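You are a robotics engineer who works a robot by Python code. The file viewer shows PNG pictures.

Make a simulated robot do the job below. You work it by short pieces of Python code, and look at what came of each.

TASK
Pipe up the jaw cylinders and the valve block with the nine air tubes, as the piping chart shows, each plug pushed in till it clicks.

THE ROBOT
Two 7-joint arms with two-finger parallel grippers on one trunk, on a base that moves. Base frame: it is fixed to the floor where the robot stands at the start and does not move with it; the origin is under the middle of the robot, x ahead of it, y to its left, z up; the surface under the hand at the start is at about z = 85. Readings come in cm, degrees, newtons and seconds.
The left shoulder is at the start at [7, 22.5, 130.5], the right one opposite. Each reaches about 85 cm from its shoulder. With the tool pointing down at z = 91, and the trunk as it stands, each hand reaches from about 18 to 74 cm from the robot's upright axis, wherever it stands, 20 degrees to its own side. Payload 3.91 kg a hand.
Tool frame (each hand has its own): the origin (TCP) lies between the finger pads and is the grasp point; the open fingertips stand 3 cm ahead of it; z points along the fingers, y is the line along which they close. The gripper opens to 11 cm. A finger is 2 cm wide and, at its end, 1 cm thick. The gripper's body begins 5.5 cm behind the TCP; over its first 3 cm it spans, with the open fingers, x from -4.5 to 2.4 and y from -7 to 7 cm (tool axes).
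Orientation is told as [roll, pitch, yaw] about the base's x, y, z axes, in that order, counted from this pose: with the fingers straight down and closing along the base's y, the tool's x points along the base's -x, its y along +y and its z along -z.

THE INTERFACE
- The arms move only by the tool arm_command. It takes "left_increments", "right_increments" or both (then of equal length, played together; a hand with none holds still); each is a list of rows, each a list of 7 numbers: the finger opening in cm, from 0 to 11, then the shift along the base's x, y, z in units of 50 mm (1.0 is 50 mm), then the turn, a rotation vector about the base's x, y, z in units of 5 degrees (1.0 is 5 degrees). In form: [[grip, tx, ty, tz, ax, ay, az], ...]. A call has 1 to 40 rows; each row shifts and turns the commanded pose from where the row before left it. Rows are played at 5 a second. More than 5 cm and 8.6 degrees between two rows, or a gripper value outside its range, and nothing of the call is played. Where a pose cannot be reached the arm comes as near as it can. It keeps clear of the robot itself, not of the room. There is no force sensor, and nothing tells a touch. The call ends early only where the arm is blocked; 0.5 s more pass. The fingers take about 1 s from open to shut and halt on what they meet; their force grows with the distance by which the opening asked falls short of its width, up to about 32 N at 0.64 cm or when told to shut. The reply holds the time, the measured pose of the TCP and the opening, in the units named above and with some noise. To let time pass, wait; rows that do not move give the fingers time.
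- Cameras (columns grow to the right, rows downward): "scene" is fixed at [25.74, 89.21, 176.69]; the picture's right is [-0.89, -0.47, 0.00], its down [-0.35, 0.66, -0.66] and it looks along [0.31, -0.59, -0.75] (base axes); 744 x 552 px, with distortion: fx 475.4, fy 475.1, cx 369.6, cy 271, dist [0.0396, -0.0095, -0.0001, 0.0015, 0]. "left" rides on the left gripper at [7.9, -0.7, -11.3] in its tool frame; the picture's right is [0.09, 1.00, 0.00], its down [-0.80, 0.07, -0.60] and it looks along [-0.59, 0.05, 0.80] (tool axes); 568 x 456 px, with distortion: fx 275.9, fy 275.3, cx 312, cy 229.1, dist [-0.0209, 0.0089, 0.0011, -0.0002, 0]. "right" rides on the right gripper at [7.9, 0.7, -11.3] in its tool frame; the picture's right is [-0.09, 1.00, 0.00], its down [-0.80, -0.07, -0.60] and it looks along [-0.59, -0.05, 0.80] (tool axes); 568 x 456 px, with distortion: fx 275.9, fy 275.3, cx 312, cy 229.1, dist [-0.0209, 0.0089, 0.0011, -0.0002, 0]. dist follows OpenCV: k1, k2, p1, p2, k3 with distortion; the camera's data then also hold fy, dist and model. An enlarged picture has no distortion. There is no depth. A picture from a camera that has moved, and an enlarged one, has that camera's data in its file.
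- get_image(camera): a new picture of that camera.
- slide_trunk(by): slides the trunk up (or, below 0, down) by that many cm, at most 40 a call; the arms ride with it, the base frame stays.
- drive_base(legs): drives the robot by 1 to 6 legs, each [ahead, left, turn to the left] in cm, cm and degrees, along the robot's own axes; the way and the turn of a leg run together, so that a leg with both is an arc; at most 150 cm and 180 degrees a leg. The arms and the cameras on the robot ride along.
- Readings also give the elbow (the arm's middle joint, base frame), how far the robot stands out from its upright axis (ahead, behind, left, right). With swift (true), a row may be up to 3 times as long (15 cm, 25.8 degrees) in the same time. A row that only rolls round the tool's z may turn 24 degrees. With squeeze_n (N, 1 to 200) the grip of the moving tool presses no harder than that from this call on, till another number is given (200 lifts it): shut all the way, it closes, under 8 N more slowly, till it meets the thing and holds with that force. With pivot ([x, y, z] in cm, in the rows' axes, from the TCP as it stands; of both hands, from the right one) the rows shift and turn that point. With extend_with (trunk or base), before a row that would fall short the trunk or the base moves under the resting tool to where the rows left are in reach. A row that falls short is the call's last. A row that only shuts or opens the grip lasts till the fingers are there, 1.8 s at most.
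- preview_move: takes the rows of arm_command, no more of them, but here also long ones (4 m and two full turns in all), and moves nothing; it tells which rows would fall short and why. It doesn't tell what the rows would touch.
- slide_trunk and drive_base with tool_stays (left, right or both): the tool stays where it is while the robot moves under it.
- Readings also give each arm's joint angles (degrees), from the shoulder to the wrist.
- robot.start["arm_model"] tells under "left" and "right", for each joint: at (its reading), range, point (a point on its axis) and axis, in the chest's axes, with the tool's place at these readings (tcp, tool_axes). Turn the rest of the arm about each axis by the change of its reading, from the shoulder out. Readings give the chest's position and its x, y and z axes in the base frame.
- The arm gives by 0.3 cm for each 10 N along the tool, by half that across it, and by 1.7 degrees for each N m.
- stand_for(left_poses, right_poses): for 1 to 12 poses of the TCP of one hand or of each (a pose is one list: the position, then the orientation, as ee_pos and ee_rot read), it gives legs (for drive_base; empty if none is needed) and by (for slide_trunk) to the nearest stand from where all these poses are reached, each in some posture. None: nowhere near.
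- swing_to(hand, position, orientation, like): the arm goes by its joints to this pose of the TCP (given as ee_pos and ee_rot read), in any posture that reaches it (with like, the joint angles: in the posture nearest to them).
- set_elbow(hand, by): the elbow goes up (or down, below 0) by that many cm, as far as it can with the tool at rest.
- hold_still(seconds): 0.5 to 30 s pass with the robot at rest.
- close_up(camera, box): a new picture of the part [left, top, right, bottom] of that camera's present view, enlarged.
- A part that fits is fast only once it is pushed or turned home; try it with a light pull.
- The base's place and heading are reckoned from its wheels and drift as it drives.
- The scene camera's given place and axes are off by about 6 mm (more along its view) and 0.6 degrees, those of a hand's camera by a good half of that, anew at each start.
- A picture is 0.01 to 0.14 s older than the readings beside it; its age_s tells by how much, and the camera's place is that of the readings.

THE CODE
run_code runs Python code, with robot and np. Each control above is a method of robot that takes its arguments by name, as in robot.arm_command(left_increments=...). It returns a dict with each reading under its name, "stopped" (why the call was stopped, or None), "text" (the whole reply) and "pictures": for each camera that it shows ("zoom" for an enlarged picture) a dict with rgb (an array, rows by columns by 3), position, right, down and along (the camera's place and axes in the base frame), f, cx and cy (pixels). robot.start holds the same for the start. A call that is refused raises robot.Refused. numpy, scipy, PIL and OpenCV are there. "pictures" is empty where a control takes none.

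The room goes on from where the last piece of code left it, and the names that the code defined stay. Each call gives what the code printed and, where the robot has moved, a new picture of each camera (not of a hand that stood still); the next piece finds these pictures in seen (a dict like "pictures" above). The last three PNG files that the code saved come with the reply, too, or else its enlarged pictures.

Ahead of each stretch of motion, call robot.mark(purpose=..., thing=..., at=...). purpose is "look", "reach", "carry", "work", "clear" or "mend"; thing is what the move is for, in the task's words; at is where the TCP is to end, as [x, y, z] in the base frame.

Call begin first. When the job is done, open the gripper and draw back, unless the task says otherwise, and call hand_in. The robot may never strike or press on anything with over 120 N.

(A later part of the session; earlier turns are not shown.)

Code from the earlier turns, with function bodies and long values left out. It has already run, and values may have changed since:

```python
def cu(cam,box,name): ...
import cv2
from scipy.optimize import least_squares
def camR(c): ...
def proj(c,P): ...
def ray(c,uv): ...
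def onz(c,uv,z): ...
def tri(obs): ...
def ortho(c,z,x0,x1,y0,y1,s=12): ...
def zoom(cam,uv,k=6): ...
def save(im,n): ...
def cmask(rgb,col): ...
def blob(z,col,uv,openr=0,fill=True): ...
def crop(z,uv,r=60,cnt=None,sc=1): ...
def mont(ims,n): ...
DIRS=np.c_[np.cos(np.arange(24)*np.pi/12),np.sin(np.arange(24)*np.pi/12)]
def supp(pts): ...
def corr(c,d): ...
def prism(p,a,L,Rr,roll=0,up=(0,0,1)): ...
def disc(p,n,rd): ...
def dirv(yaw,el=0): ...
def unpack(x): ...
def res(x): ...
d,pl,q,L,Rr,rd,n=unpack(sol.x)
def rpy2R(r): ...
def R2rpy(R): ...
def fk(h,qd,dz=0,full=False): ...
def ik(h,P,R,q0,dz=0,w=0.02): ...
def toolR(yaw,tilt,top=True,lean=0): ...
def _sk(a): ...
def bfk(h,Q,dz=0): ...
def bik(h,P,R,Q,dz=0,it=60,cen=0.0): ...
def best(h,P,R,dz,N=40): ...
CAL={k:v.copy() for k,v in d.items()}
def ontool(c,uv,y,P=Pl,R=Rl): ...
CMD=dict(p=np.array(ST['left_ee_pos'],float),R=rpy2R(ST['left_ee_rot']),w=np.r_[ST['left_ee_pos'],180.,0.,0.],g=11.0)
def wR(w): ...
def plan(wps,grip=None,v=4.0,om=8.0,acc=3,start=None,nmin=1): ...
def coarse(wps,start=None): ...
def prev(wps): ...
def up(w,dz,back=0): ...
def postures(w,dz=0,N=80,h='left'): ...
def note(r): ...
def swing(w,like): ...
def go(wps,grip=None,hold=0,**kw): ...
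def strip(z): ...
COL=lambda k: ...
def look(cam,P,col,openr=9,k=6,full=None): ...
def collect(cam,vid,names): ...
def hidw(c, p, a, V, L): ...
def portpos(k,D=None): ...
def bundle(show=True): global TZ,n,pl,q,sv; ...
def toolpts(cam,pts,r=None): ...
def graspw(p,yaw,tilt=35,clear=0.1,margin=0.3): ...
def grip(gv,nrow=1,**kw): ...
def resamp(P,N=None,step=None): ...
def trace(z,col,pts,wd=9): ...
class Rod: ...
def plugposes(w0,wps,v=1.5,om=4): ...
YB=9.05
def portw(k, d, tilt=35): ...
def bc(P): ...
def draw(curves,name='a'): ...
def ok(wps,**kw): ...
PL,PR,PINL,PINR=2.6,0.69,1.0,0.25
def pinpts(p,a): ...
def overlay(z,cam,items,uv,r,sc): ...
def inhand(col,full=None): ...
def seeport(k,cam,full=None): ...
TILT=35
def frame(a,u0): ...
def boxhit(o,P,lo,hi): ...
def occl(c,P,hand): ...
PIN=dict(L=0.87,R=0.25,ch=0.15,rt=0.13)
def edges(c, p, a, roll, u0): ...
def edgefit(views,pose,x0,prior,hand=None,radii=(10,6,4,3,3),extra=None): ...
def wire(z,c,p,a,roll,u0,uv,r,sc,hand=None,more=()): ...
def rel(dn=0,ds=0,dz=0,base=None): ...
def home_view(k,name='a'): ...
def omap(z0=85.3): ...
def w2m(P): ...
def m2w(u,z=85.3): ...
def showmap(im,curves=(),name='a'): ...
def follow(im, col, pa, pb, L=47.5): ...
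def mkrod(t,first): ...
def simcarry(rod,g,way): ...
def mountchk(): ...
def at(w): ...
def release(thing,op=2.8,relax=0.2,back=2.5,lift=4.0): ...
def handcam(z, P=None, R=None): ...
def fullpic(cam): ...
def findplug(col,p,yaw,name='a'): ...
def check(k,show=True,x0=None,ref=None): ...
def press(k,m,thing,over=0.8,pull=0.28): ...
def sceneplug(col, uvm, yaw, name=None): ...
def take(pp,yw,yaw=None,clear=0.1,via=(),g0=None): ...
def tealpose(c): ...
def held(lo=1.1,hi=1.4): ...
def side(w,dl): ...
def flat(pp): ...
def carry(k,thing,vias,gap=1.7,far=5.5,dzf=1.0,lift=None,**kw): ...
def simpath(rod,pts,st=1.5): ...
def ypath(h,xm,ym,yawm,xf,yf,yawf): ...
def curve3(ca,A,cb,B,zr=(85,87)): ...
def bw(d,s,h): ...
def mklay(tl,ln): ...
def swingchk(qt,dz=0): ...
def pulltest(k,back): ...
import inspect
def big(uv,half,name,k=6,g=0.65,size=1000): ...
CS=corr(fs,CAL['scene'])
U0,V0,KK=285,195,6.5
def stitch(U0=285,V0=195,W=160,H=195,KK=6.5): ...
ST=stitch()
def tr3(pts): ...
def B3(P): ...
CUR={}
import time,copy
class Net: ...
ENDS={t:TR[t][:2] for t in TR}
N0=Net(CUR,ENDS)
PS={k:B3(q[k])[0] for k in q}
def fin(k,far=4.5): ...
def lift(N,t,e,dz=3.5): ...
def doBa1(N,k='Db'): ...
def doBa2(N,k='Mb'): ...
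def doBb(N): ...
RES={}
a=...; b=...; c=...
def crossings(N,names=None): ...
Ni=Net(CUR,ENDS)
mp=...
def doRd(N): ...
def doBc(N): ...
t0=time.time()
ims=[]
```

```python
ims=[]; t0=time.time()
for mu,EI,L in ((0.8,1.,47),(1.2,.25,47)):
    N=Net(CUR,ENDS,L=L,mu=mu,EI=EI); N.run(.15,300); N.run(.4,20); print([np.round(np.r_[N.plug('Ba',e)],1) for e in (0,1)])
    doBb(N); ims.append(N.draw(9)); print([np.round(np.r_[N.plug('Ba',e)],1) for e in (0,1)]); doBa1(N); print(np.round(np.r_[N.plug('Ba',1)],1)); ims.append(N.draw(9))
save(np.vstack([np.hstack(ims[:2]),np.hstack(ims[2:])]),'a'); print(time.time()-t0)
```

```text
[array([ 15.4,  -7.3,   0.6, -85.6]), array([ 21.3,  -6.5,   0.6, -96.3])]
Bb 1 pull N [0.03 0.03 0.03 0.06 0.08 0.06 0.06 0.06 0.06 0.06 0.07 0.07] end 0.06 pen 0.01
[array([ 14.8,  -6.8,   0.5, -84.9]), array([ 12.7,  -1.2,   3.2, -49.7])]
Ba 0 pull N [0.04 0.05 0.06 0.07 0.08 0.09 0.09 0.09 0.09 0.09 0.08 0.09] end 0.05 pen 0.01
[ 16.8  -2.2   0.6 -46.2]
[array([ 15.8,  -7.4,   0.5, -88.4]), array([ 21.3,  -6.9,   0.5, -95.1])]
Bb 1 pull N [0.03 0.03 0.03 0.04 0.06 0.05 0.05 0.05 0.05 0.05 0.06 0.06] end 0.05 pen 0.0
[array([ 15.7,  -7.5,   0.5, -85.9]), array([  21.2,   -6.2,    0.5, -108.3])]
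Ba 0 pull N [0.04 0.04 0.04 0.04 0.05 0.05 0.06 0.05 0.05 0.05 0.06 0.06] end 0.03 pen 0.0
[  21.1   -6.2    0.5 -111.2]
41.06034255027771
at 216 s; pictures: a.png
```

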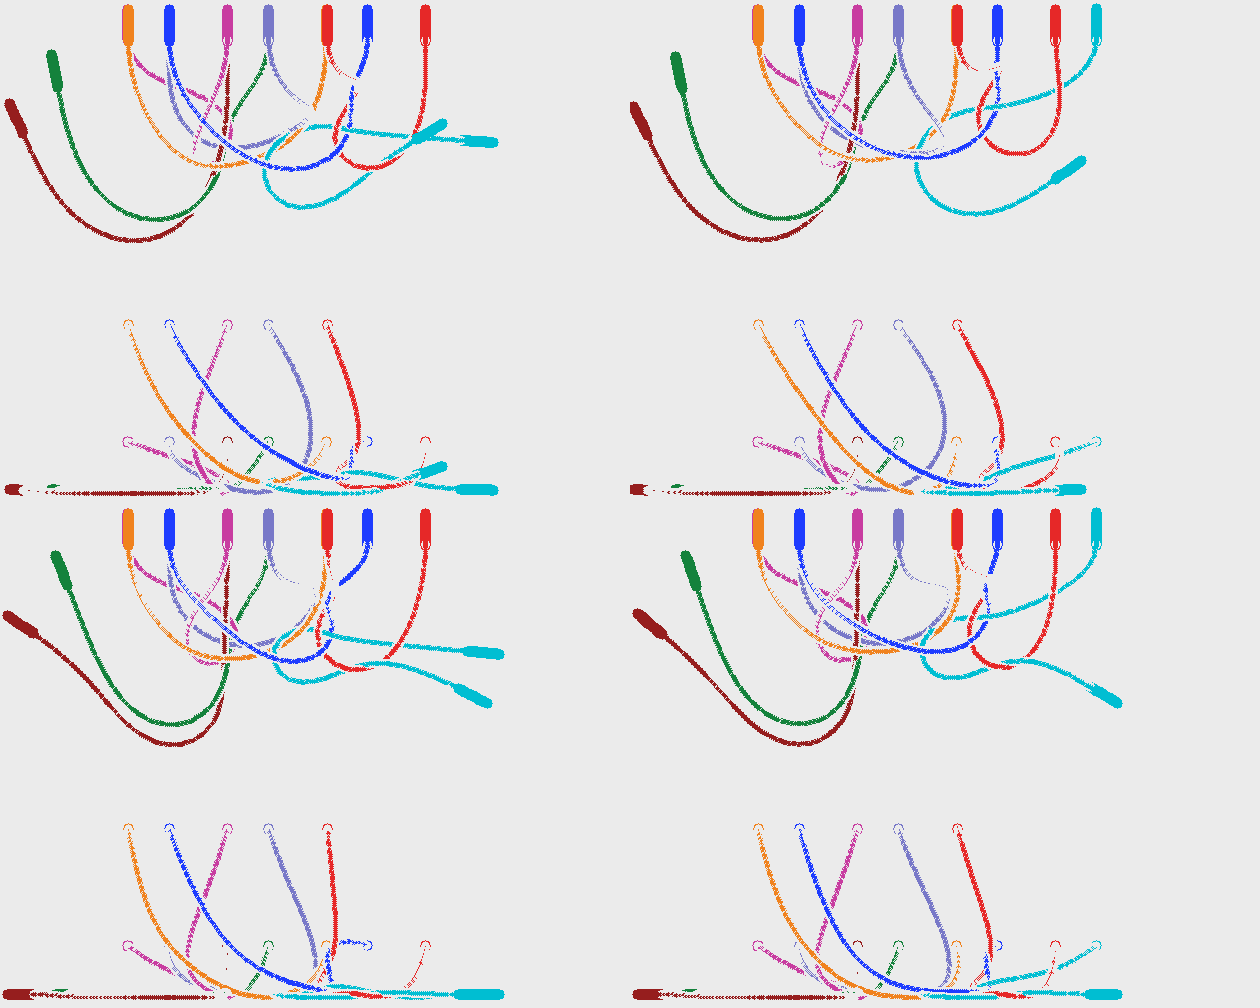

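```python
fl=fullpic('left'); p0=onz(handcam(fl),(513,214),85.56); print(p0)
pp,yw,cost=findplug('blue' if COL('Kb')=='blue' else COL('Kb'),p0,-42); pp=flat(pp); print(pp,yw,COL('Kb'))
g=graspw(pp,yw); way=[np.r_[bw(14.5,1,22.5),-14,TILT],np.r_[bw(14,-12,13.5),yw+8,TILT],up(g,4.5)]
print(ok(way+[g]),np.round(way,1))
```

```text
[62.337 -5.755 85.56 ]
plug [62.23 -6.78 84.17] yaw -42.5 moved [-0.1  -1.02 -1.39] cost 9.3
[62.1   -5.668 85.56 ] -42.53171757083551 B
True [[ 58.8  10.4 107.5 -14.   35. ]
 [ 61.3  -2.4  98.5 -34.5  35. ]
 [ 61.   -4.6  92.6 -42.5  35. ]]
at 216 s; pictures: scene, a.png
```

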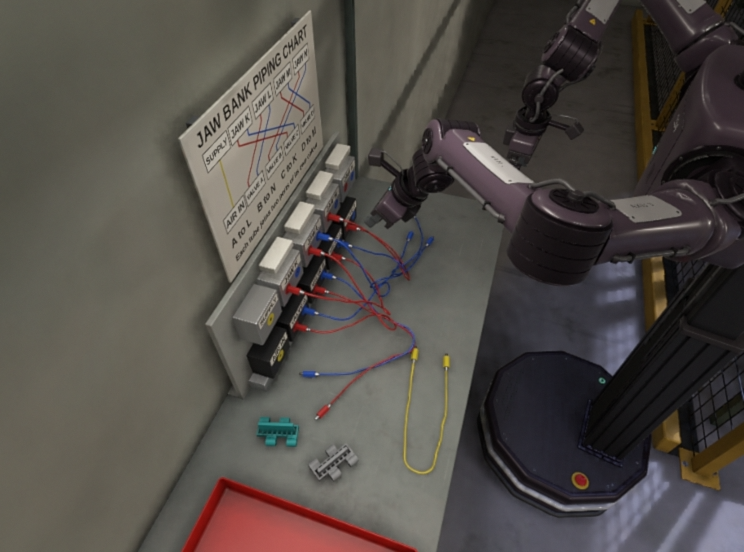

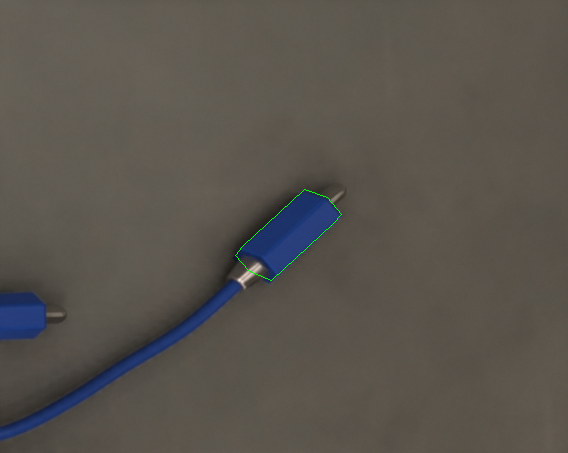

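```python
robot.mark(purpose='mend',thing='slipped plug of the blue tube from valve C',at=at(g))
go(way,grip=3.1,hold=1)
pp,yw,cost=findplug('B',pp,yw); pp=flat(pp); print(pp)
```

```text
t 220.0 pos [61.21, -4.47, 92.57] rot [0.0, 34.9, 137.4] open 3.09 q [  90   11 -124   75  -26   -6  -65]  
   err [ 0.24  0.16 -0.06] [ 0.07  0.07 -0.07] base [0.02, 0.06, -0.2] trunk [-80.0, 14.0]
{'stopped': None, 'text': "t: 220.0\nleft_ee_pos: [61.21, -4.47, 92.57]\nleft_ee_rot: [0.0, 34.9, 137.4]\nleft_opening: 3.09\nleft_joint angles: [90.5, 10.9, -123.5, 75.2, -25.8, -6.4, -65.4]\nleft_elbow: [36.75, 26.61, 129.61]\nright_ee_pos: [37.41, -3.79, 110.94]\nright_ee_rot: [0.0, 0.1, -0.1]\nright_opening: 11.02\nright_joint angles: [125.4, 19.9, -111.4, 119.2, -66.4, 24.7, -171.7]\nright_elbow: [31.01, -31.14, 146.52]\nleft joints allow a turn about the tool's z of: [120.0, -340.0]\ntrunk travel left (down, up): [-80.0, 14.0]\nrobot x, y, heading: [0.02, 0.06, -0.2]\nstands out: [64.7, 26.5, 34.4, 37.7]\nchest position: [0.6, 0.08, 130.35]\nchest axes: [[1.0, 0.0, -0.0045], [0.0, 1.0, 0.0001], [0.0045, -0.0001, 1.0]]", 't': 220.0, 'left_ee_pos': [61.21, -4.47, 92.57], 'left_ee_rot': [0.0, 34.9, 137.4], 'left_opening': 3.09, 'left_joint angles': [90.5, 10.9, -123.5, 75.2, -25.8, -6.4, -65.4], 'left_elbow': [36.75, 26.61, 129.61], 'right_ee_pos': [37.41, -3.79, 110.94], 'right_ee_rot': [0.0, 0.1, -0.1], 'right_opening': 11.02, 'right_joint angles': [125.4, 19.9, -111.4, 119.2, -66.4, 24.7, -171.7], 'right_elbow': [31.01, -31.14, 146.52], "left joints allow a turn about the tool's z of": [120.0, -340.0], 'trunk travel left (down, up)': [-80.0, 14.0], 'robot x, y, heading': [0.02, 0.06, -0.2], 'stands out': [64.7, 26.5, 34.4, 37.7], 'chest position': [0.6, 0.08, 130.35], 'chest axes': [[1.0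, 0.0, -0.0045], [0.0, 1.0, 0.0001], [0.0045, -0.0001, 1.0]]}
plug [62.19 -5.72 85.44] yaw -42.6 moved [ 0.09 -0.06 -0.12] cost 2.4
[62.188 -5.715 85.56 ]
at 220 s; pictures: scene, left, a.png
```

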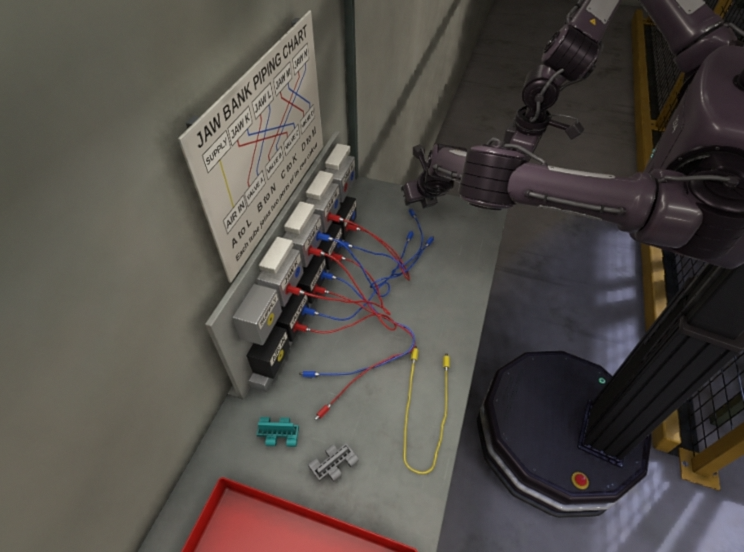

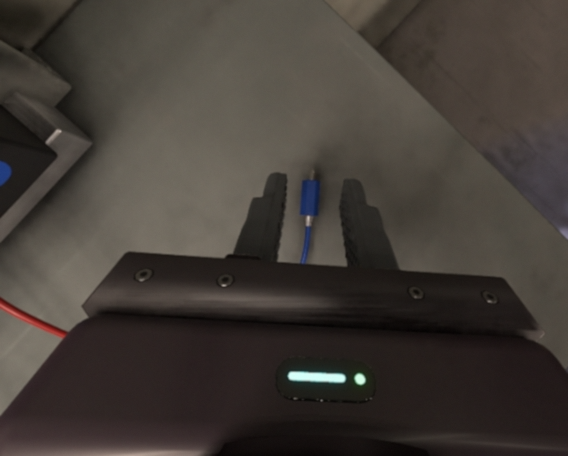

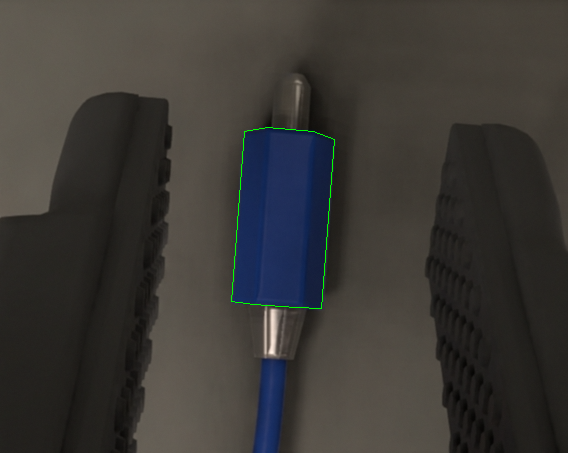

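```python
def take(pp,yw,yaw=None,clear=0.0,via=(),g0=None):
    global ZT
    yaw=yw if yaw is None else yaw
    pc=pp-0.45*dirv(yw)+0.45*dirv(yaw); g=graspw(pc,yaw,TILT,clear,margin=0.35)
    wp=[v(g) for v in via] or [up(g,1.3)]
    rows,e,_=plan(wp+[g],grip=g0,v=2.0,acc=2); rows+=[[e['g'],0,0,0,0,0,0],[0.,0,0,0,0,0,0]]; e['g']=0.
    r=robot.arm_command(left_increments=rows,squeeze_n=200); CMD.update(e); note(r)
    ZT=z=zoom('left',(314,200),4.5); save(np.clip(255*(z['rgb']/255.)**0.75,0,255).astype(np.uint8),'a'); return g
g=take(pp,yw); print(held())
```

```text
t 221.9 pos [61.15, -4.47, 88.06] rot [-0.1, 34.7, 137.4] open 1.27 q [  83    9 -123   68  -23   -7  -70]  
   err [0.13 0.17 0.03] [0.26 0.17 0.06] base [0.02, 0.06, -0.2] trunk [-80.0, 14.0]
{'stopped': None, 'text': "t: 221.9\nleft_ee_pos: [61.15, -4.47, 88.06]\nleft_ee_rot: [-0.1, 34.7, 137.4]\nleft_opening: 1.27\nleft_joint angles: [83.0, 9.2, -122.8, 68.3, -23.0, -7.1, -70.4]\nleft_elbow: [36.6, 25.44, 126.21]\nright_ee_pos: [37.4, -3.8, 110.94]\nright_ee_rot: [0.0, 0.1, -0.1]\nright_opening: 11.02\nright_joint angles: [125.0, 19.8, -111.6, 119.3, -66.2, 24.2, -171.7]\nright_elbow: [31.04, -30.87, 146.67]\nleft joints allow a turn about the tool's z of: [120.0, -300.0]\ntrunk travel left (down, up): [-80.0, 14.0]\nrobot x, y, heading: [0.02, 0.06, -0.2]\nstands out: [64.2, 26.5, 33.6, 37.7]\nchest position: [0.67, -0.08, 130.54]\nchest axes: [[1.0, 0.0, -0.0046], [0.0, 1.0, 0.0001], [0.0046, -0.0001, 1.0]]", 't': 221.9, 'left_ee_pos': [61.15, -4.47, 88.06], 'left_ee_rot': [-0.1, 34.7, 137.4], 'left_opening': 1.27, 'left_joint angles': [83.0, 9.2, -122.8, 68.3, -23.0, -7.1, -70.4], 'left_elbow': [36.6, 25.44, 126.21], 'right_ee_pos': [37.4, -3.8, 110.94], 'right_ee_rot': [0.0, 0.1, -0.1], 'right_opening':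 11.02, 'right_joint angles': [125.0, 19.8, -111.6, 119.3, -66.2, 24.2, -171.7], 'right_elbow': [31.04, -30.87, 146.67], "left joints allow a turn about the tool's z of": [120.0, -300.0], 'trunk travel left (down, up)': [-80.0, 14.0], 'robot x, y, heading': [0.02, 0.06, -0.2], 'stands out': [64.2, 26.5, 33.6, 37.7], 'chest position': [0.67, -0.08, 130.54], 'chest axes': [[1.0, 0.0, -0.0046], [0.0, 1.0, 0.0001], [0.0046, -0.0001, 1.0]]}
True
at 222 s; pictures: scene, left, a.png
```

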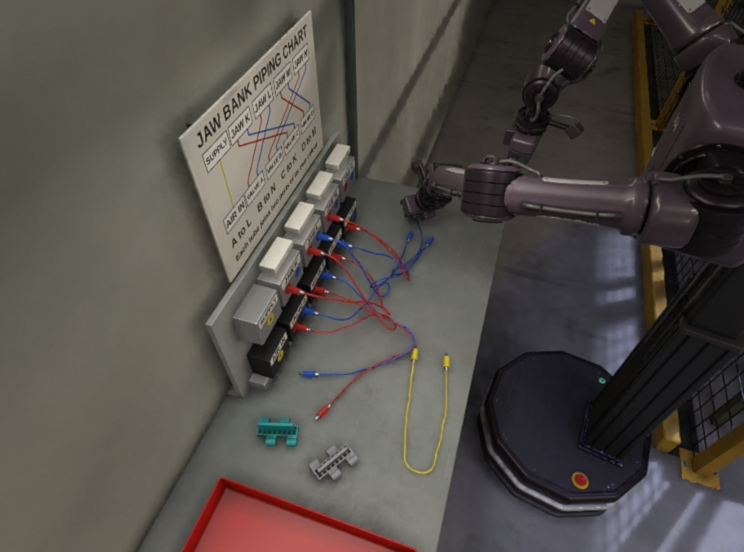

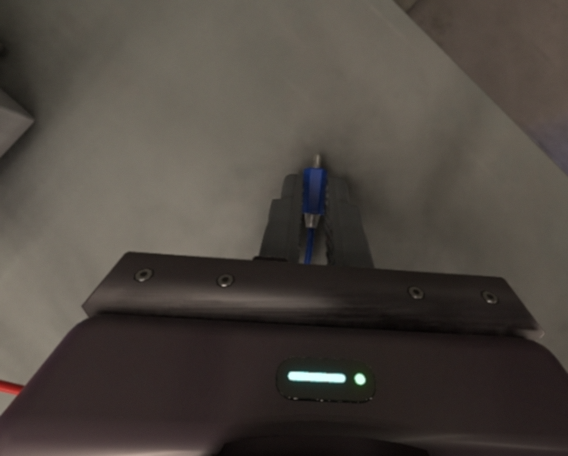

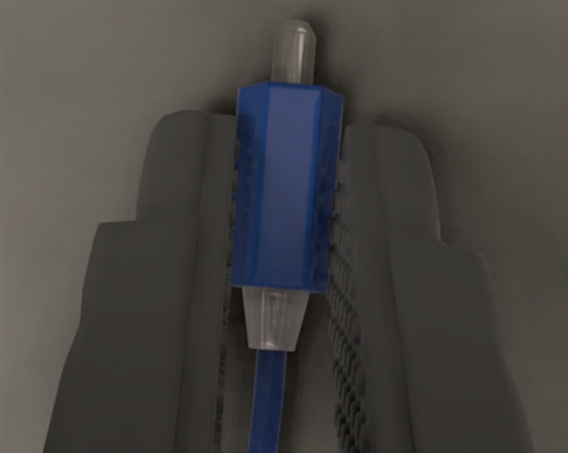

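```python
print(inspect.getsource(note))
mine=set('N N0 Ni P D U0 V0 KK CS f u L t a b c z h w k x y mu EI p0 TR ST PS RES fin lift big Net ENDS CUR B3 tr3 a0 s_ C t0 ims im bl z1 z2 z3 mp pts crossings stitch OM0 way fs fl ZT'.split())
import types,dis
def gl(co):
    s={i.argval for i in dis.get_instructions(co) if i.opname in('LOAD_GLOBAL','LOAD_NAME')}
    for c_ in co.co_consts:
        if isinstance(c_,types.CodeType): s|=gl(c_)
    return s
for nm,fn in list(globals().items()):
    if isinstance(fn,types.FunctionType) and fn.__globals__ is globals():
        i=gl(fn.__code__)&mine
        if i: print(nm,i,end=' | ')
```

```text
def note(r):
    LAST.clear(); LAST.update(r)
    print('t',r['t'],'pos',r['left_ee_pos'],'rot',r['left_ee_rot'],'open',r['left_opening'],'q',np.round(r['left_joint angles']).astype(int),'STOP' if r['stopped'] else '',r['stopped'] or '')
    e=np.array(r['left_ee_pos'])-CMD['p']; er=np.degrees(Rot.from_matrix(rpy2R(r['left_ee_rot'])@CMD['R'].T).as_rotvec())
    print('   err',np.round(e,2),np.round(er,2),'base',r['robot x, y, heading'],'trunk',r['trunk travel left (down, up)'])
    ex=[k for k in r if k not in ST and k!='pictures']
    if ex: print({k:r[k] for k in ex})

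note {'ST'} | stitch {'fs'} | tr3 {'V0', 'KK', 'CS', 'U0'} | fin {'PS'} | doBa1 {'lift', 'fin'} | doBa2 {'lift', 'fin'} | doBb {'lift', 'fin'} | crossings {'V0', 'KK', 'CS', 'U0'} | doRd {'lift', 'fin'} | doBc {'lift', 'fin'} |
at 222 s; pictures: none, as the robot has not moved
```

```python
STIM=ST; ST=robot.start
robot.mark(purpose='carry',thing='blue tube from valve C to jaw K',at=at(portw('Kb',0,TILT)))
way=[up(CMD['w'],3.5),np.r_[bw(13.5,-11,15.5),-30,TILT]]
go(way,v=3.0,hold=1)
z=zoom('left',(314,200),4.5); save(np.hstack([np.clip(255*(Z['rgb']/255.)**0.75,0,255).astype(np.uint8) for Z in (ZT,z)]),'a')
```

```text
t 224.2 pos [61.84, -1.05, 100.58] rot [0.3, 34.9, 150.0] open 1.27 q [  96   18 -114   84  -40  -13  -55]  
   err [0.18 0.29 0.08] [-0.16  0.21 -0.17] base [0.02, 0.06, -0.2] trunk [-80.0, 14.0]
{"left joints allow a turn about the tool's z of": [140.0, -330.0]}
at 224 s; pictures: scene, left, a.png
```

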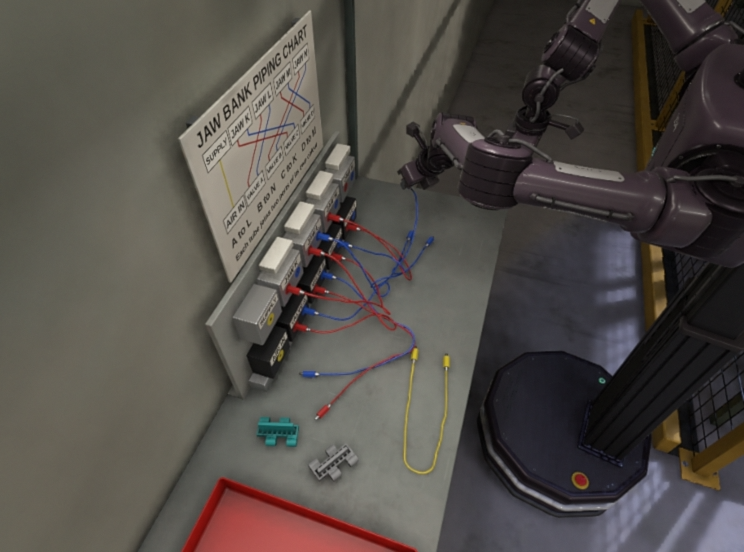

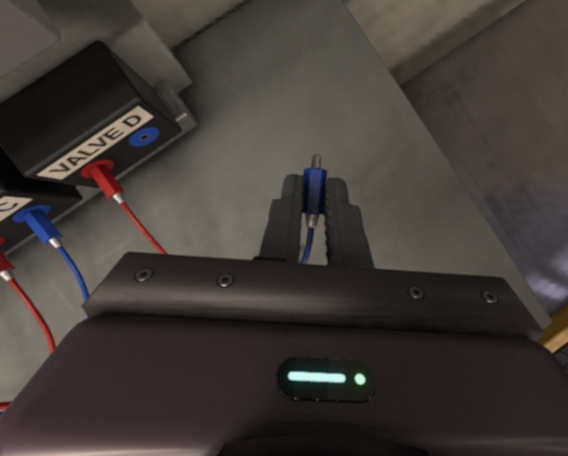

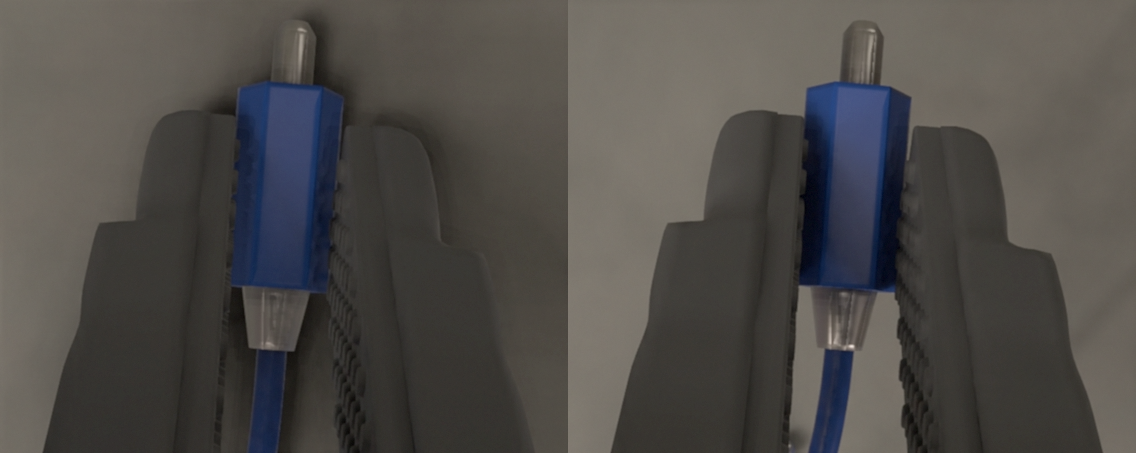

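```python
go([np.r_[bw(14,-2,20),-14,TILT],np.r_[bw(13,8,22),-2,TILT]],v=3.0,hold=1)
z=zoom('left',(314,200),4.5); save(np.clip(255*(z['rgb']/255.)**0.75,0,255).astype(np.uint8),'a')
z=robot.close_up(camera='scene',box=[300,170,460,320])['pictures']['zoom']; save(np.clip(255*(z['rgb']/255.)**0.75,0,255).astype(np.uint8),'b')
```

```text
t 227.0 pos [59.32, 17.74, 106.96] rot [0.2, 34.8, 177.7] open 1.27 q [ 107   44 -114  105  -56  -21  -35]  
   err [ 0.15  0.23 -0.04] [-0.16  0.21 -0.41] base [0.02, 0.06, -0.2] trunk [-80.0, 14.0]
{"left joints allow a turn about the tool's z of": [150.0, -220.0]}
at 227 s; pictures: scene, left, a.png, b.png
```

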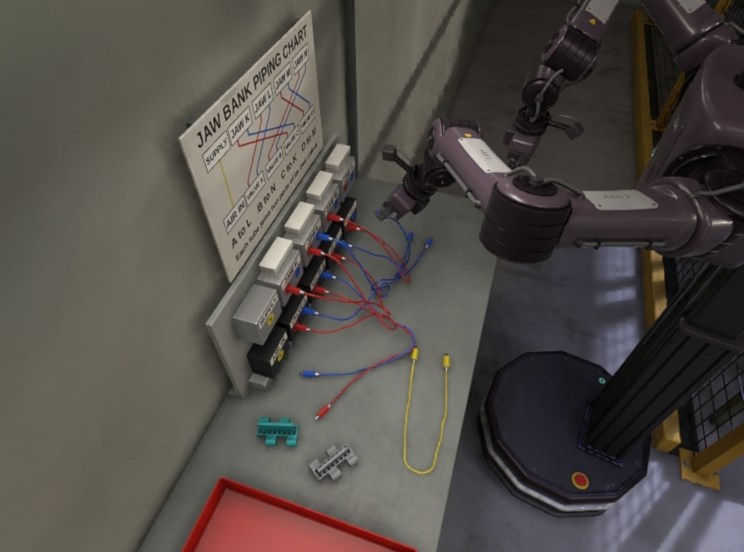

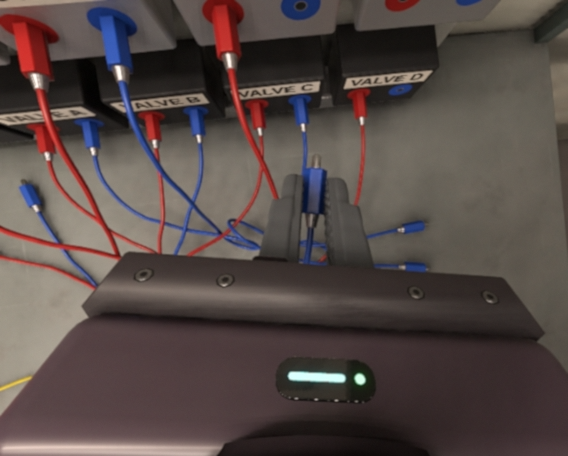

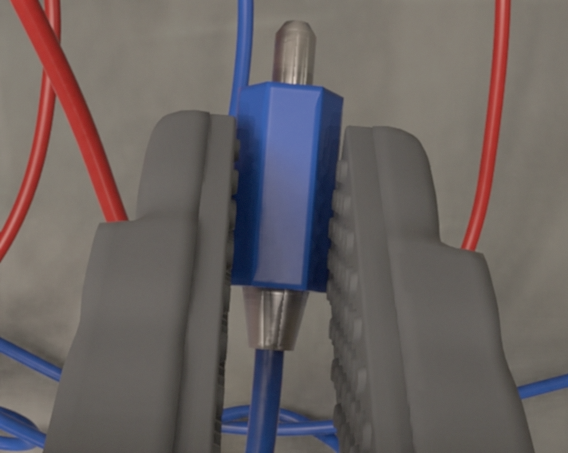

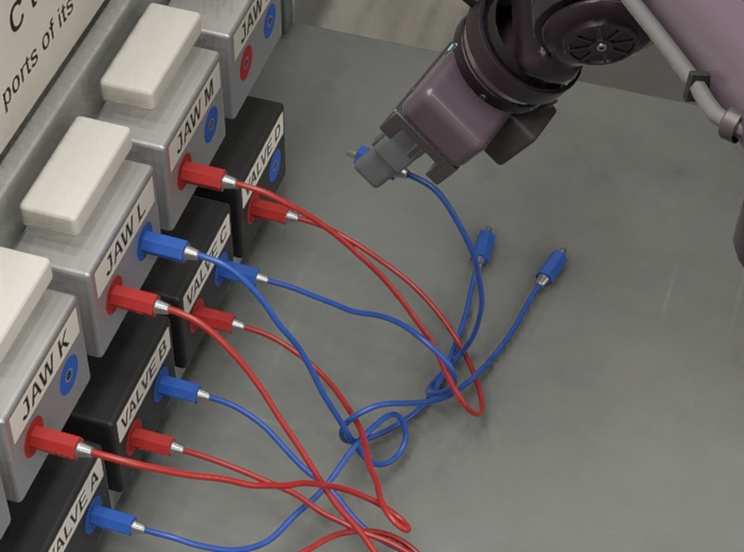

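```python
m=carry('Kb','blue tube from valve C to jaw K',[np.r_[bw(9.6,24,23.2),7,TILT]],gap=1.8,far=4.3,dzf=0.7,lift=np.r_[bw(11.5,16,23),3,TILT],v=2.6)
```

```text
t 229.8 pos [64.41, 39.81, 106.54] rot [0.2, 34.8, -170.8] open 1.27 q [ 108   60 -119   86  -48  -10  -56]  
   err [0.31 0.05 0.05] [-0.19  0.17  0.04] base [0.02, 0.06, -0.2] trunk [-80.0, 14.0]
{"left joints allow a turn about the tool's z of": [120.0, -240.0]}
hand shift [0.36 0.03] scene port px [ 0.1 -0.2]
in hand [fwd,left,up,yaw,pitch,roll] [ 0.12 -0.02  0.05 -0.04  1.69  6.95] alts [(0.11, -37), (0.11, -39), (0.11, -39), (0.11, -32)]
tip-port [n,s,z] [-0.42  0.02  0.06] shoulder gap 1.32 axis yaw,el -0.0 1.7
at 230 s; pictures: scene, left, a.png
```

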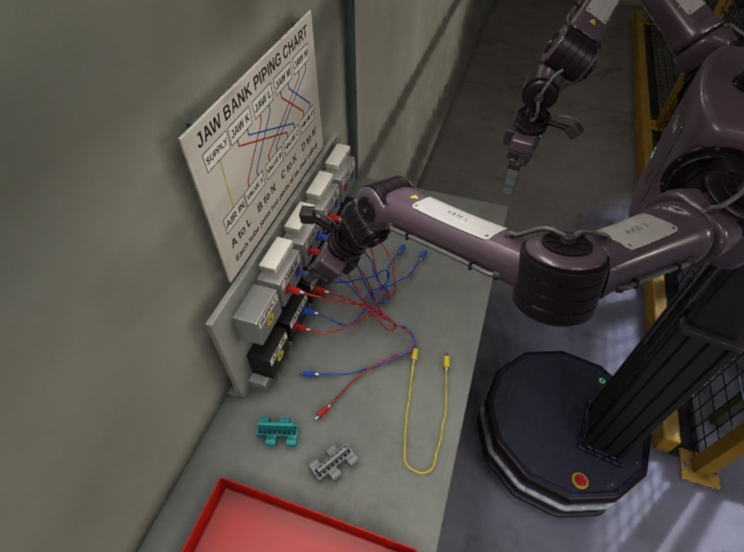

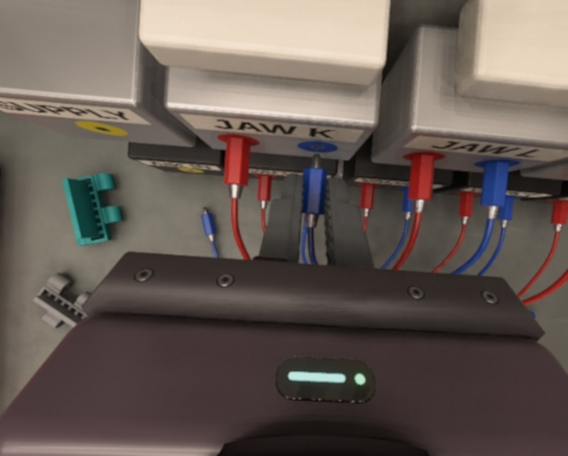

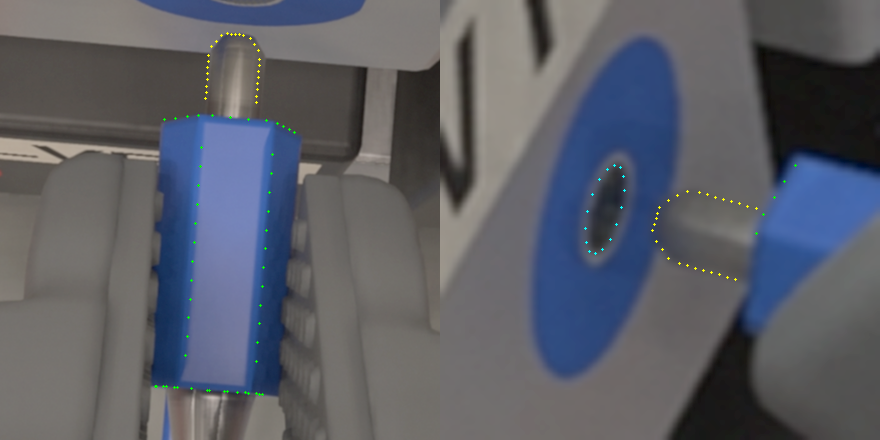

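```python
print(press('Kb',m,'blue plug into jaw K',over=0.85,pull=0.22))
```

```text
t 231.7 pos [65.87, 40.14, 106.44] rot [0.3, 34.0, -170.9] open 1.27 q [ 107   56 -119   80  -48   -7  -57]  
   err [-0.38  0.06  0.01] [-0.4   0.95 -0.12] base [0.0, 0.06, -0.2] trunk [-80.0, 14.0]
{"left joints allow a turn about the tool's z of": [120.0, -250.0]}
lag under push 0.36 chest x 0.01
NOT AS EXPECTED
False
at 232 s; pictures: scene, left, a.png
```

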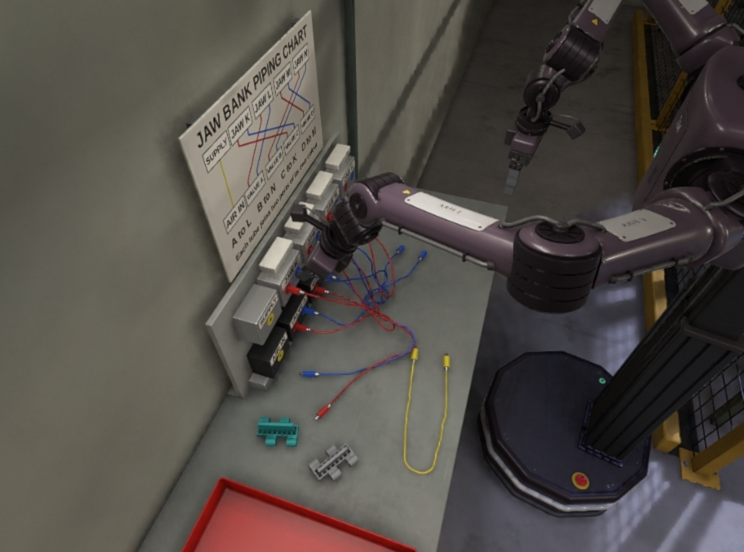

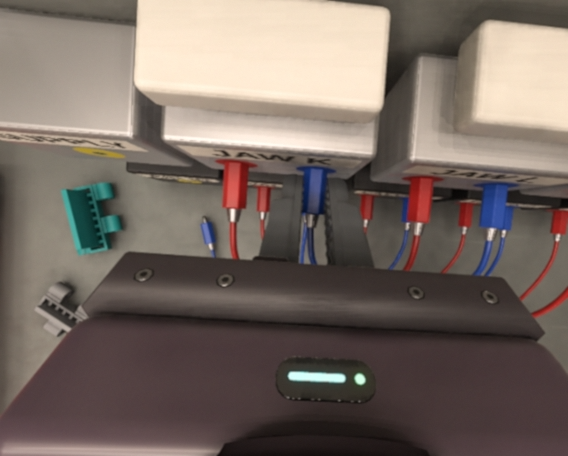

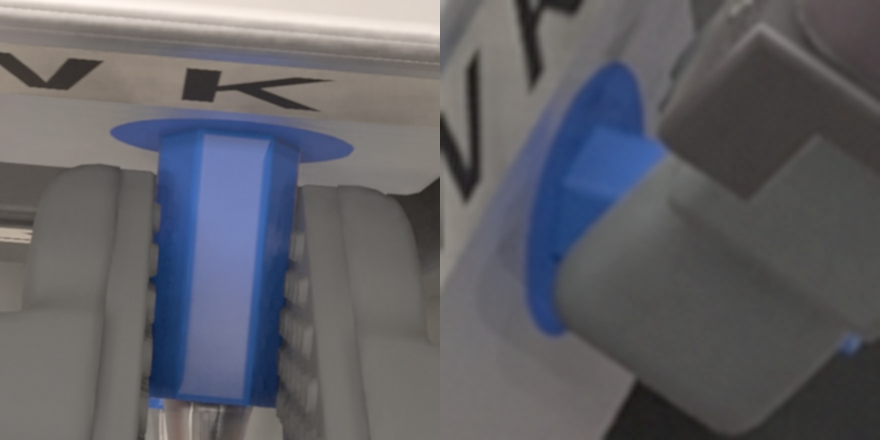

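```python
pulltest('Kb',1.07)
```

```text
t 232.8 pos [65.68, 39.96, 106.29] rot [0.2, 35.0, -170.7] open 1.27 q [ 107   58 -119   83  -48   -9  -57]  
   err [ 0.49  0.05 -0.14] [-0.16 -0.03  0.14] base [0.06, 0.07, -0.2] trunk [-80.0, 14.0]
{"left joints allow a turn about the tool's z of": [120.0, -240.0]}
lag under pull -0.49 chest x 0.79
at 233 s; pictures: scene, right, a.png
```

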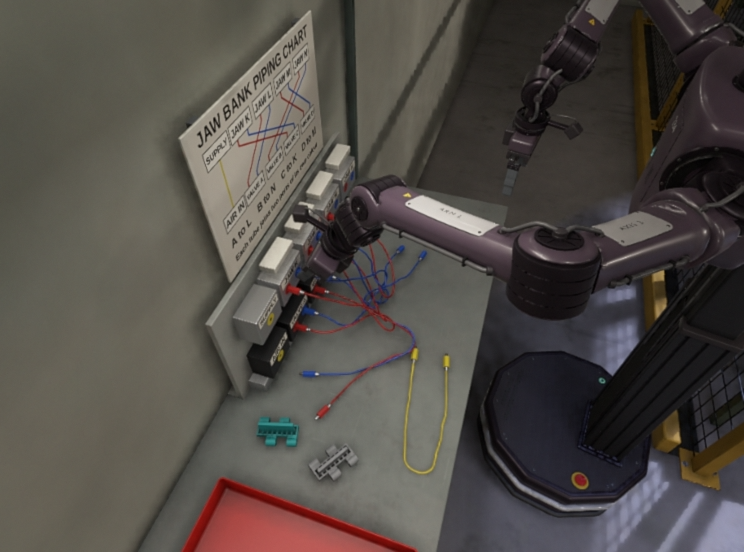

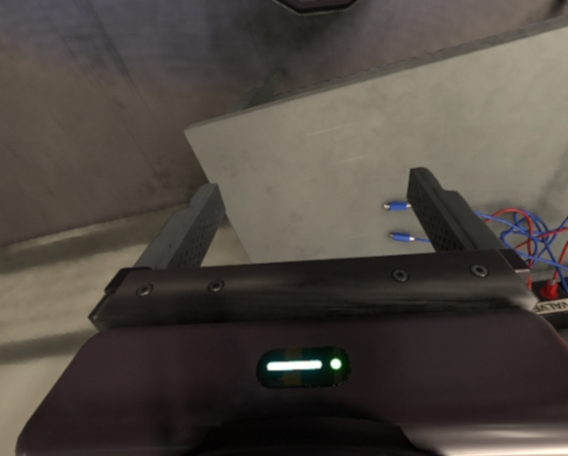

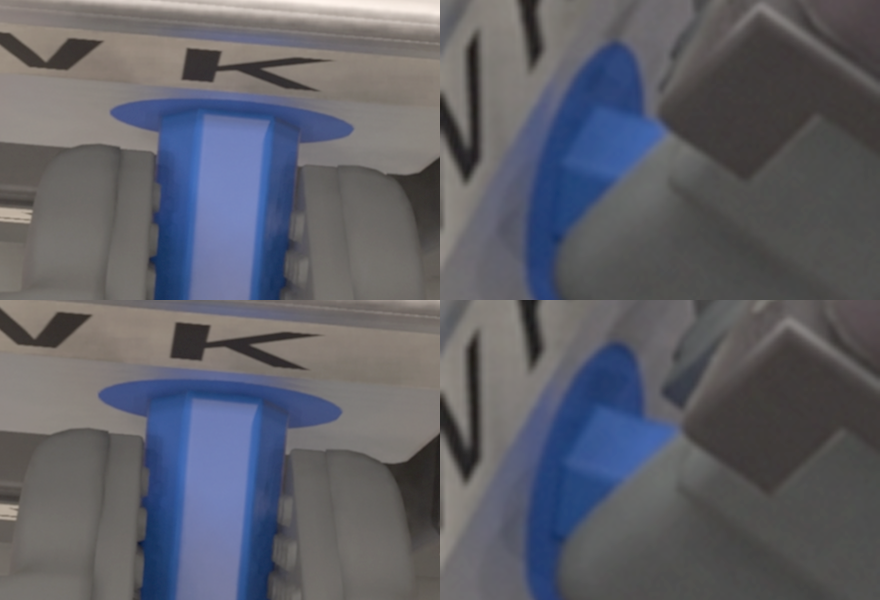

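```python
release('blue plug in jaw K',op=2.8,relax=0.25,back=2.5,lift=3.5)
OM=omap(); showmap(OM,name='a')
z=robot.close_up(camera='scene',box=[340,220,460,330])['pictures']['zoom']; save(np.clip(255*(z['rgb']/255.)**0.7,0,255).astype(np.uint8),'b')
```

```text
t 234.7 pos [63.38, 39.73, 109.94] rot [0.0, 34.9, -170.9] open 2.88 q [ 112   62 -118   90  -53  -10  -55]  
   err [0.41 0.17 0.01] [-0.02  0.1   0.05] base [0.02, 0.06, -0.2] trunk [-80.0, 14.0]
{"left joints allow a turn about the tool's z of": [120.0, -240.0]}
at 235 s; pictures: scene, left, a.png, b.png
```

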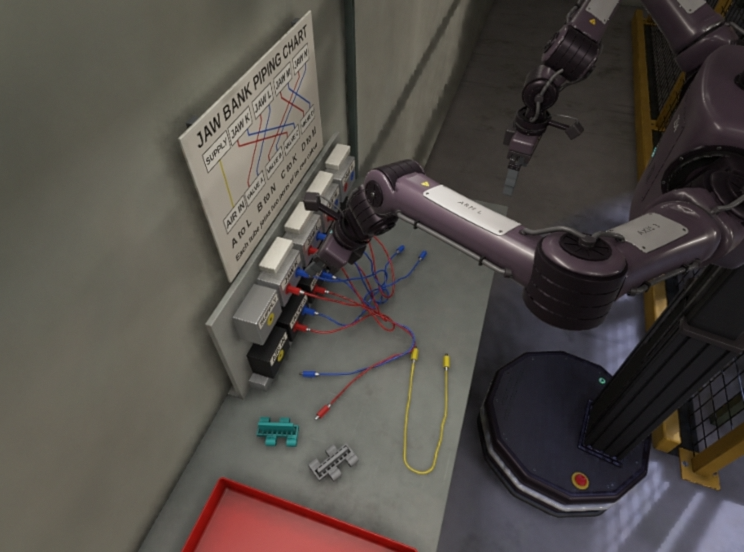

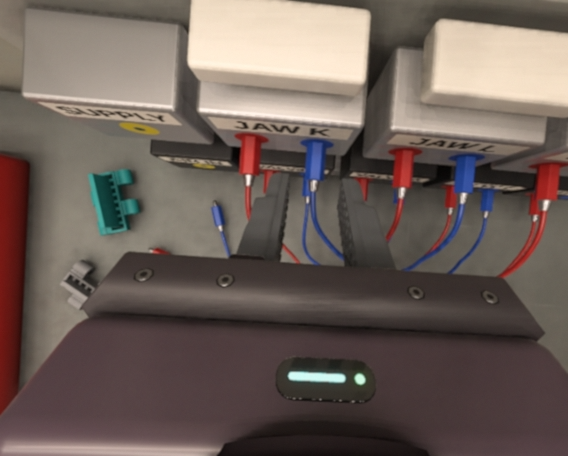

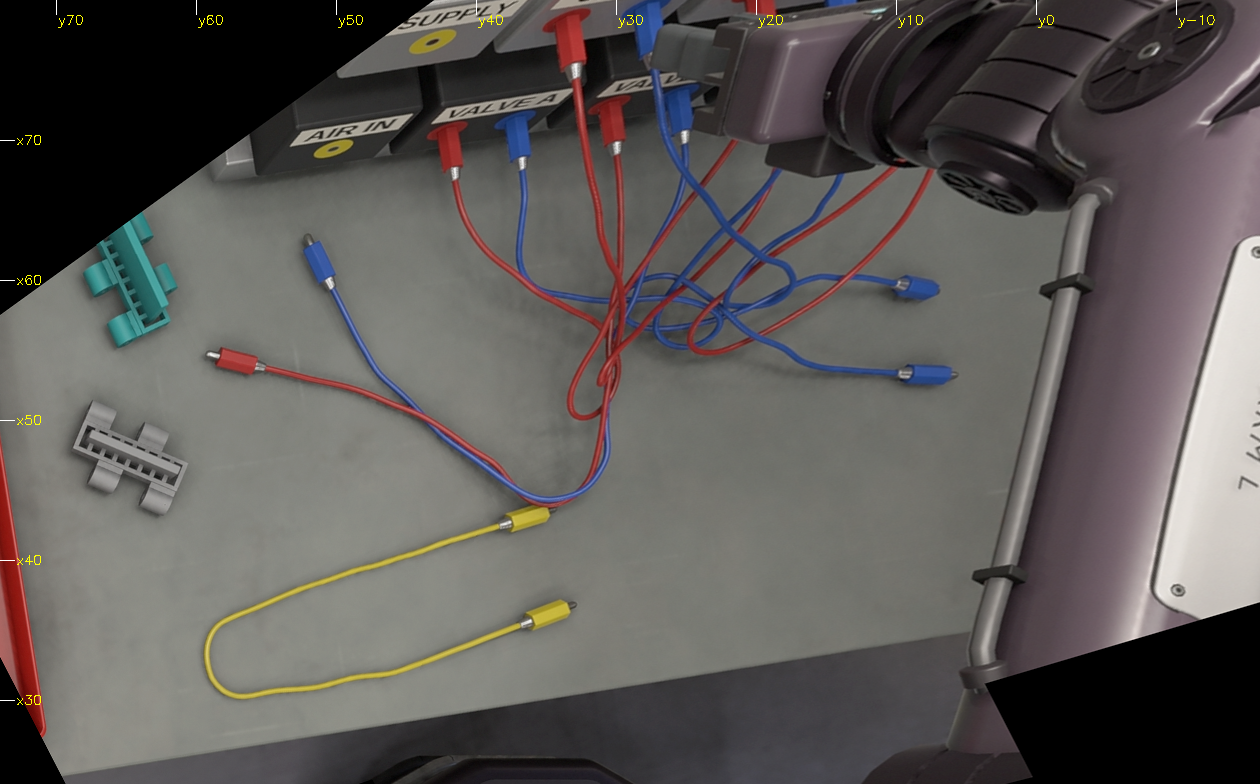

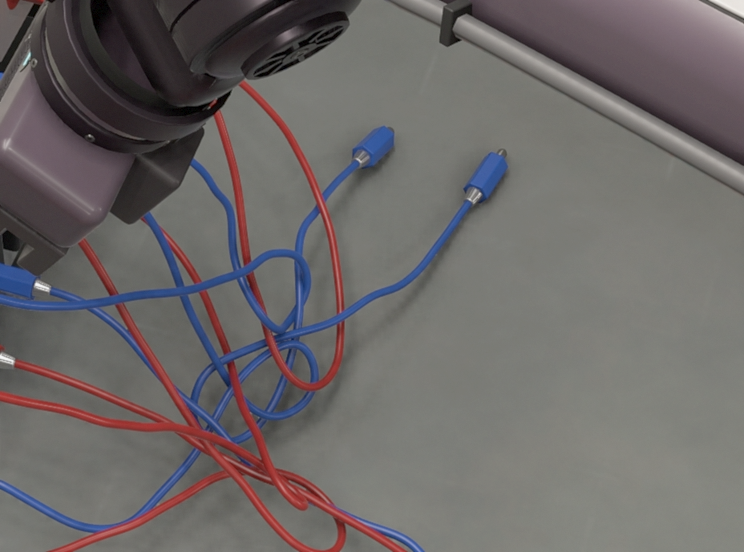

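```python
print(CAL.keys())
zs=zoom('scene',(410,254),6); fr=robot.get_image(camera='right')['pictures']['right']
print(proj(fr,[[59.4,8.3,85.6],[53.3,7.8,85.6]]))
zr=zoom('right',proj(fr,[56.4,8.5,85.6])[0],6)
A=cv2.resize(zs['rgb'][276-110:276+110,372-130:372+130],None,fx=3,fy=3,interpolation=cv2.INTER_CUBIC)
save(np.clip(255*(A/255.)**0.7,0,255).astype(np.uint8),'a'); save(cv2.resize(zr['rgb'],None,fx=1.5,fy=1.5,interpolation=cv2.INTER_CUBIC),'b')
print(PL,PR,PIN)
```

```text
dict_keys(['scene', 'left', 'right'])
[[393.393 237.15 ]
 [393.526 206.743]]
2.6 0.69 {'L': 0.9, 'R': 0.25, 'ch': 0.15, 'rt': 0.13}
at 235 s; pictures: a.png, b.png
```

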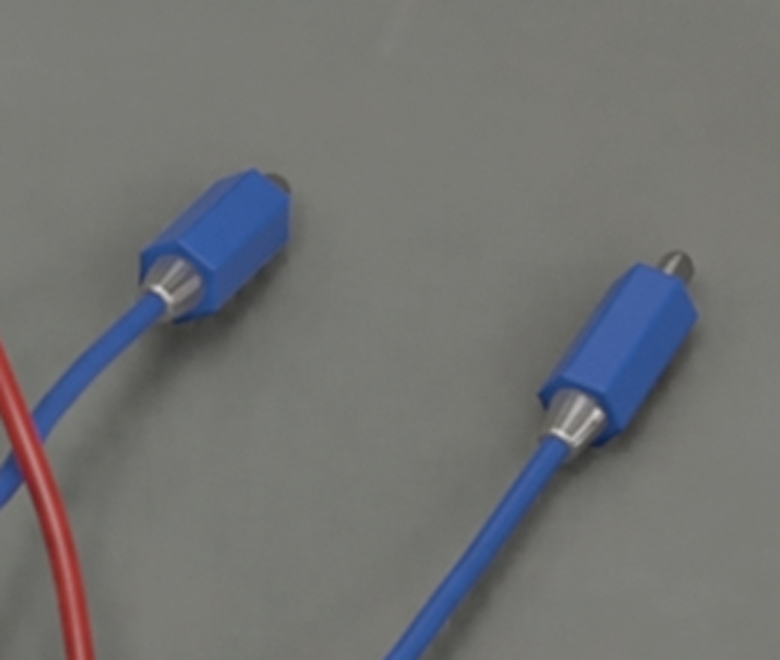

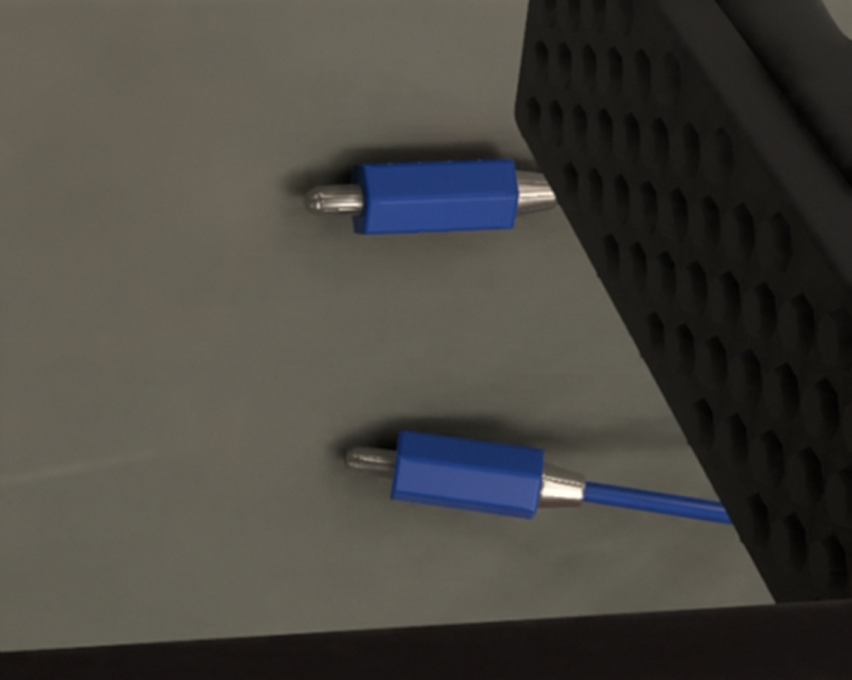

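```python
def axis(yaw,el): return dirv(yaw)*np.cos(np.radians(el))+np.array([0,0,np.sin(np.radians(el))])
def lowest(p,a,roll):
    return min(prism(p,a,PL,PR,roll)[:,2].min(),(p+a*(1.3+.9-.15))[2]-.25*np.sqrt(1-a[2]**2))
def fit3(col,p,yaw,el,views,name='a',rest=True):
    # views: (zoom, camera, opening radius, sd of the picture offset in px)
    S=[]
    for z,c,o,sd in views: cc,cnt=blob(z,col,proj(c,p)[0],o); S.append(supp(cnt))
    def f(x):
        P=p+x[:3]; a=axis(x[3],x[4]); V=prism(P,a,PL,PR,np.radians(x[5])); r=[]
        for i,(z,c,o,sd) in enumerate(views):
            m_,w_=hidw(c,P,a,V,PL); off=x[6+2*i:8+2*i]; r+=[(m_+DIRS@off-0.7-S[i])*w_/1.0,off/sd]
        return np.concatenate(r+[[(lowest(P,a,np.radians(x[5]))-85.0)/(.03 if rest else 3)]])
    s=min([least_squares(f,np.r_[0,0,0,yaw,el,r0,np.zeros(2*len(views))],loss='soft_l1') for r0 in (-20,0,20,40)],key=lambda s:s.cost); x=s.x; P=p+x[:3]; a=axis(x[3],x[4])
    print('plug',np.round(P,2),'yaw,el,roll',np.round(x[3:6],1),'off',np.round(x[6:],1),'cost',round(s.cost,1),'dsh',np.round(B3(P)[0],1)); ims=[]
    for i,(z,c,o,sd) in enumerate(views):
        u0=proj(c,P)[0]+x[6+2*i:8+2*i]; half=int(2.8*c['f']/np.linalg.norm(P-c['position'])); k=220/half
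        M=np.array([[k,0,220-k*u0[0]],[0,k,220-k*u0[1]]]); im=cv2.warpAffine(np.clip(255*(z['rgb']/255.)**0.7,0,255).astype(np.uint8),M,(440,440),flags=cv2.INTER_CUBIC)
        U=((proj(c,np.vstack([prism(P,a,PL,PR,np.radians(x[5])),P+a*2.2]))+x[6+2*i:8+2*i]-u0)*k+220).round().astype(int)
        for u in U: cv2.circle(im,(int(u[0]),int(u[1])),2,(0,255,0),-1)
        ims.append(im)
    if name: save(np.hstack(ims),name)
    return P,x[3],x[4],x[5]
VW=[(zs,corr(zs,CAL['scene']),7,1.),(zr,corr(zr,CAL['right']),7,6.)]
F1=fit3('B',np.array([59.2,9.,86.1]),-98,-20,VW,'a'); F2=fit3('B',np.array([53.2,8.2,85.7]),-92,-3,VW,'b')
```

```text
plug [59.14  9.21 86.09] yaw,el,roll [-88.2 -21.2  18.1] off [0.2 0.1 1.8 0.5] cost 7.3 dsh [14.3 -0.2  1.1]
plug [53.13  8.21 85.77] yaw,el,roll [-87.6  -8.2   1.6] off [ 0.2  0.4 -0.8 -0.6] cost 12.3 dsh [20.4 -0.2  0.8]
at 235 s; pictures: a.png, b.png
```

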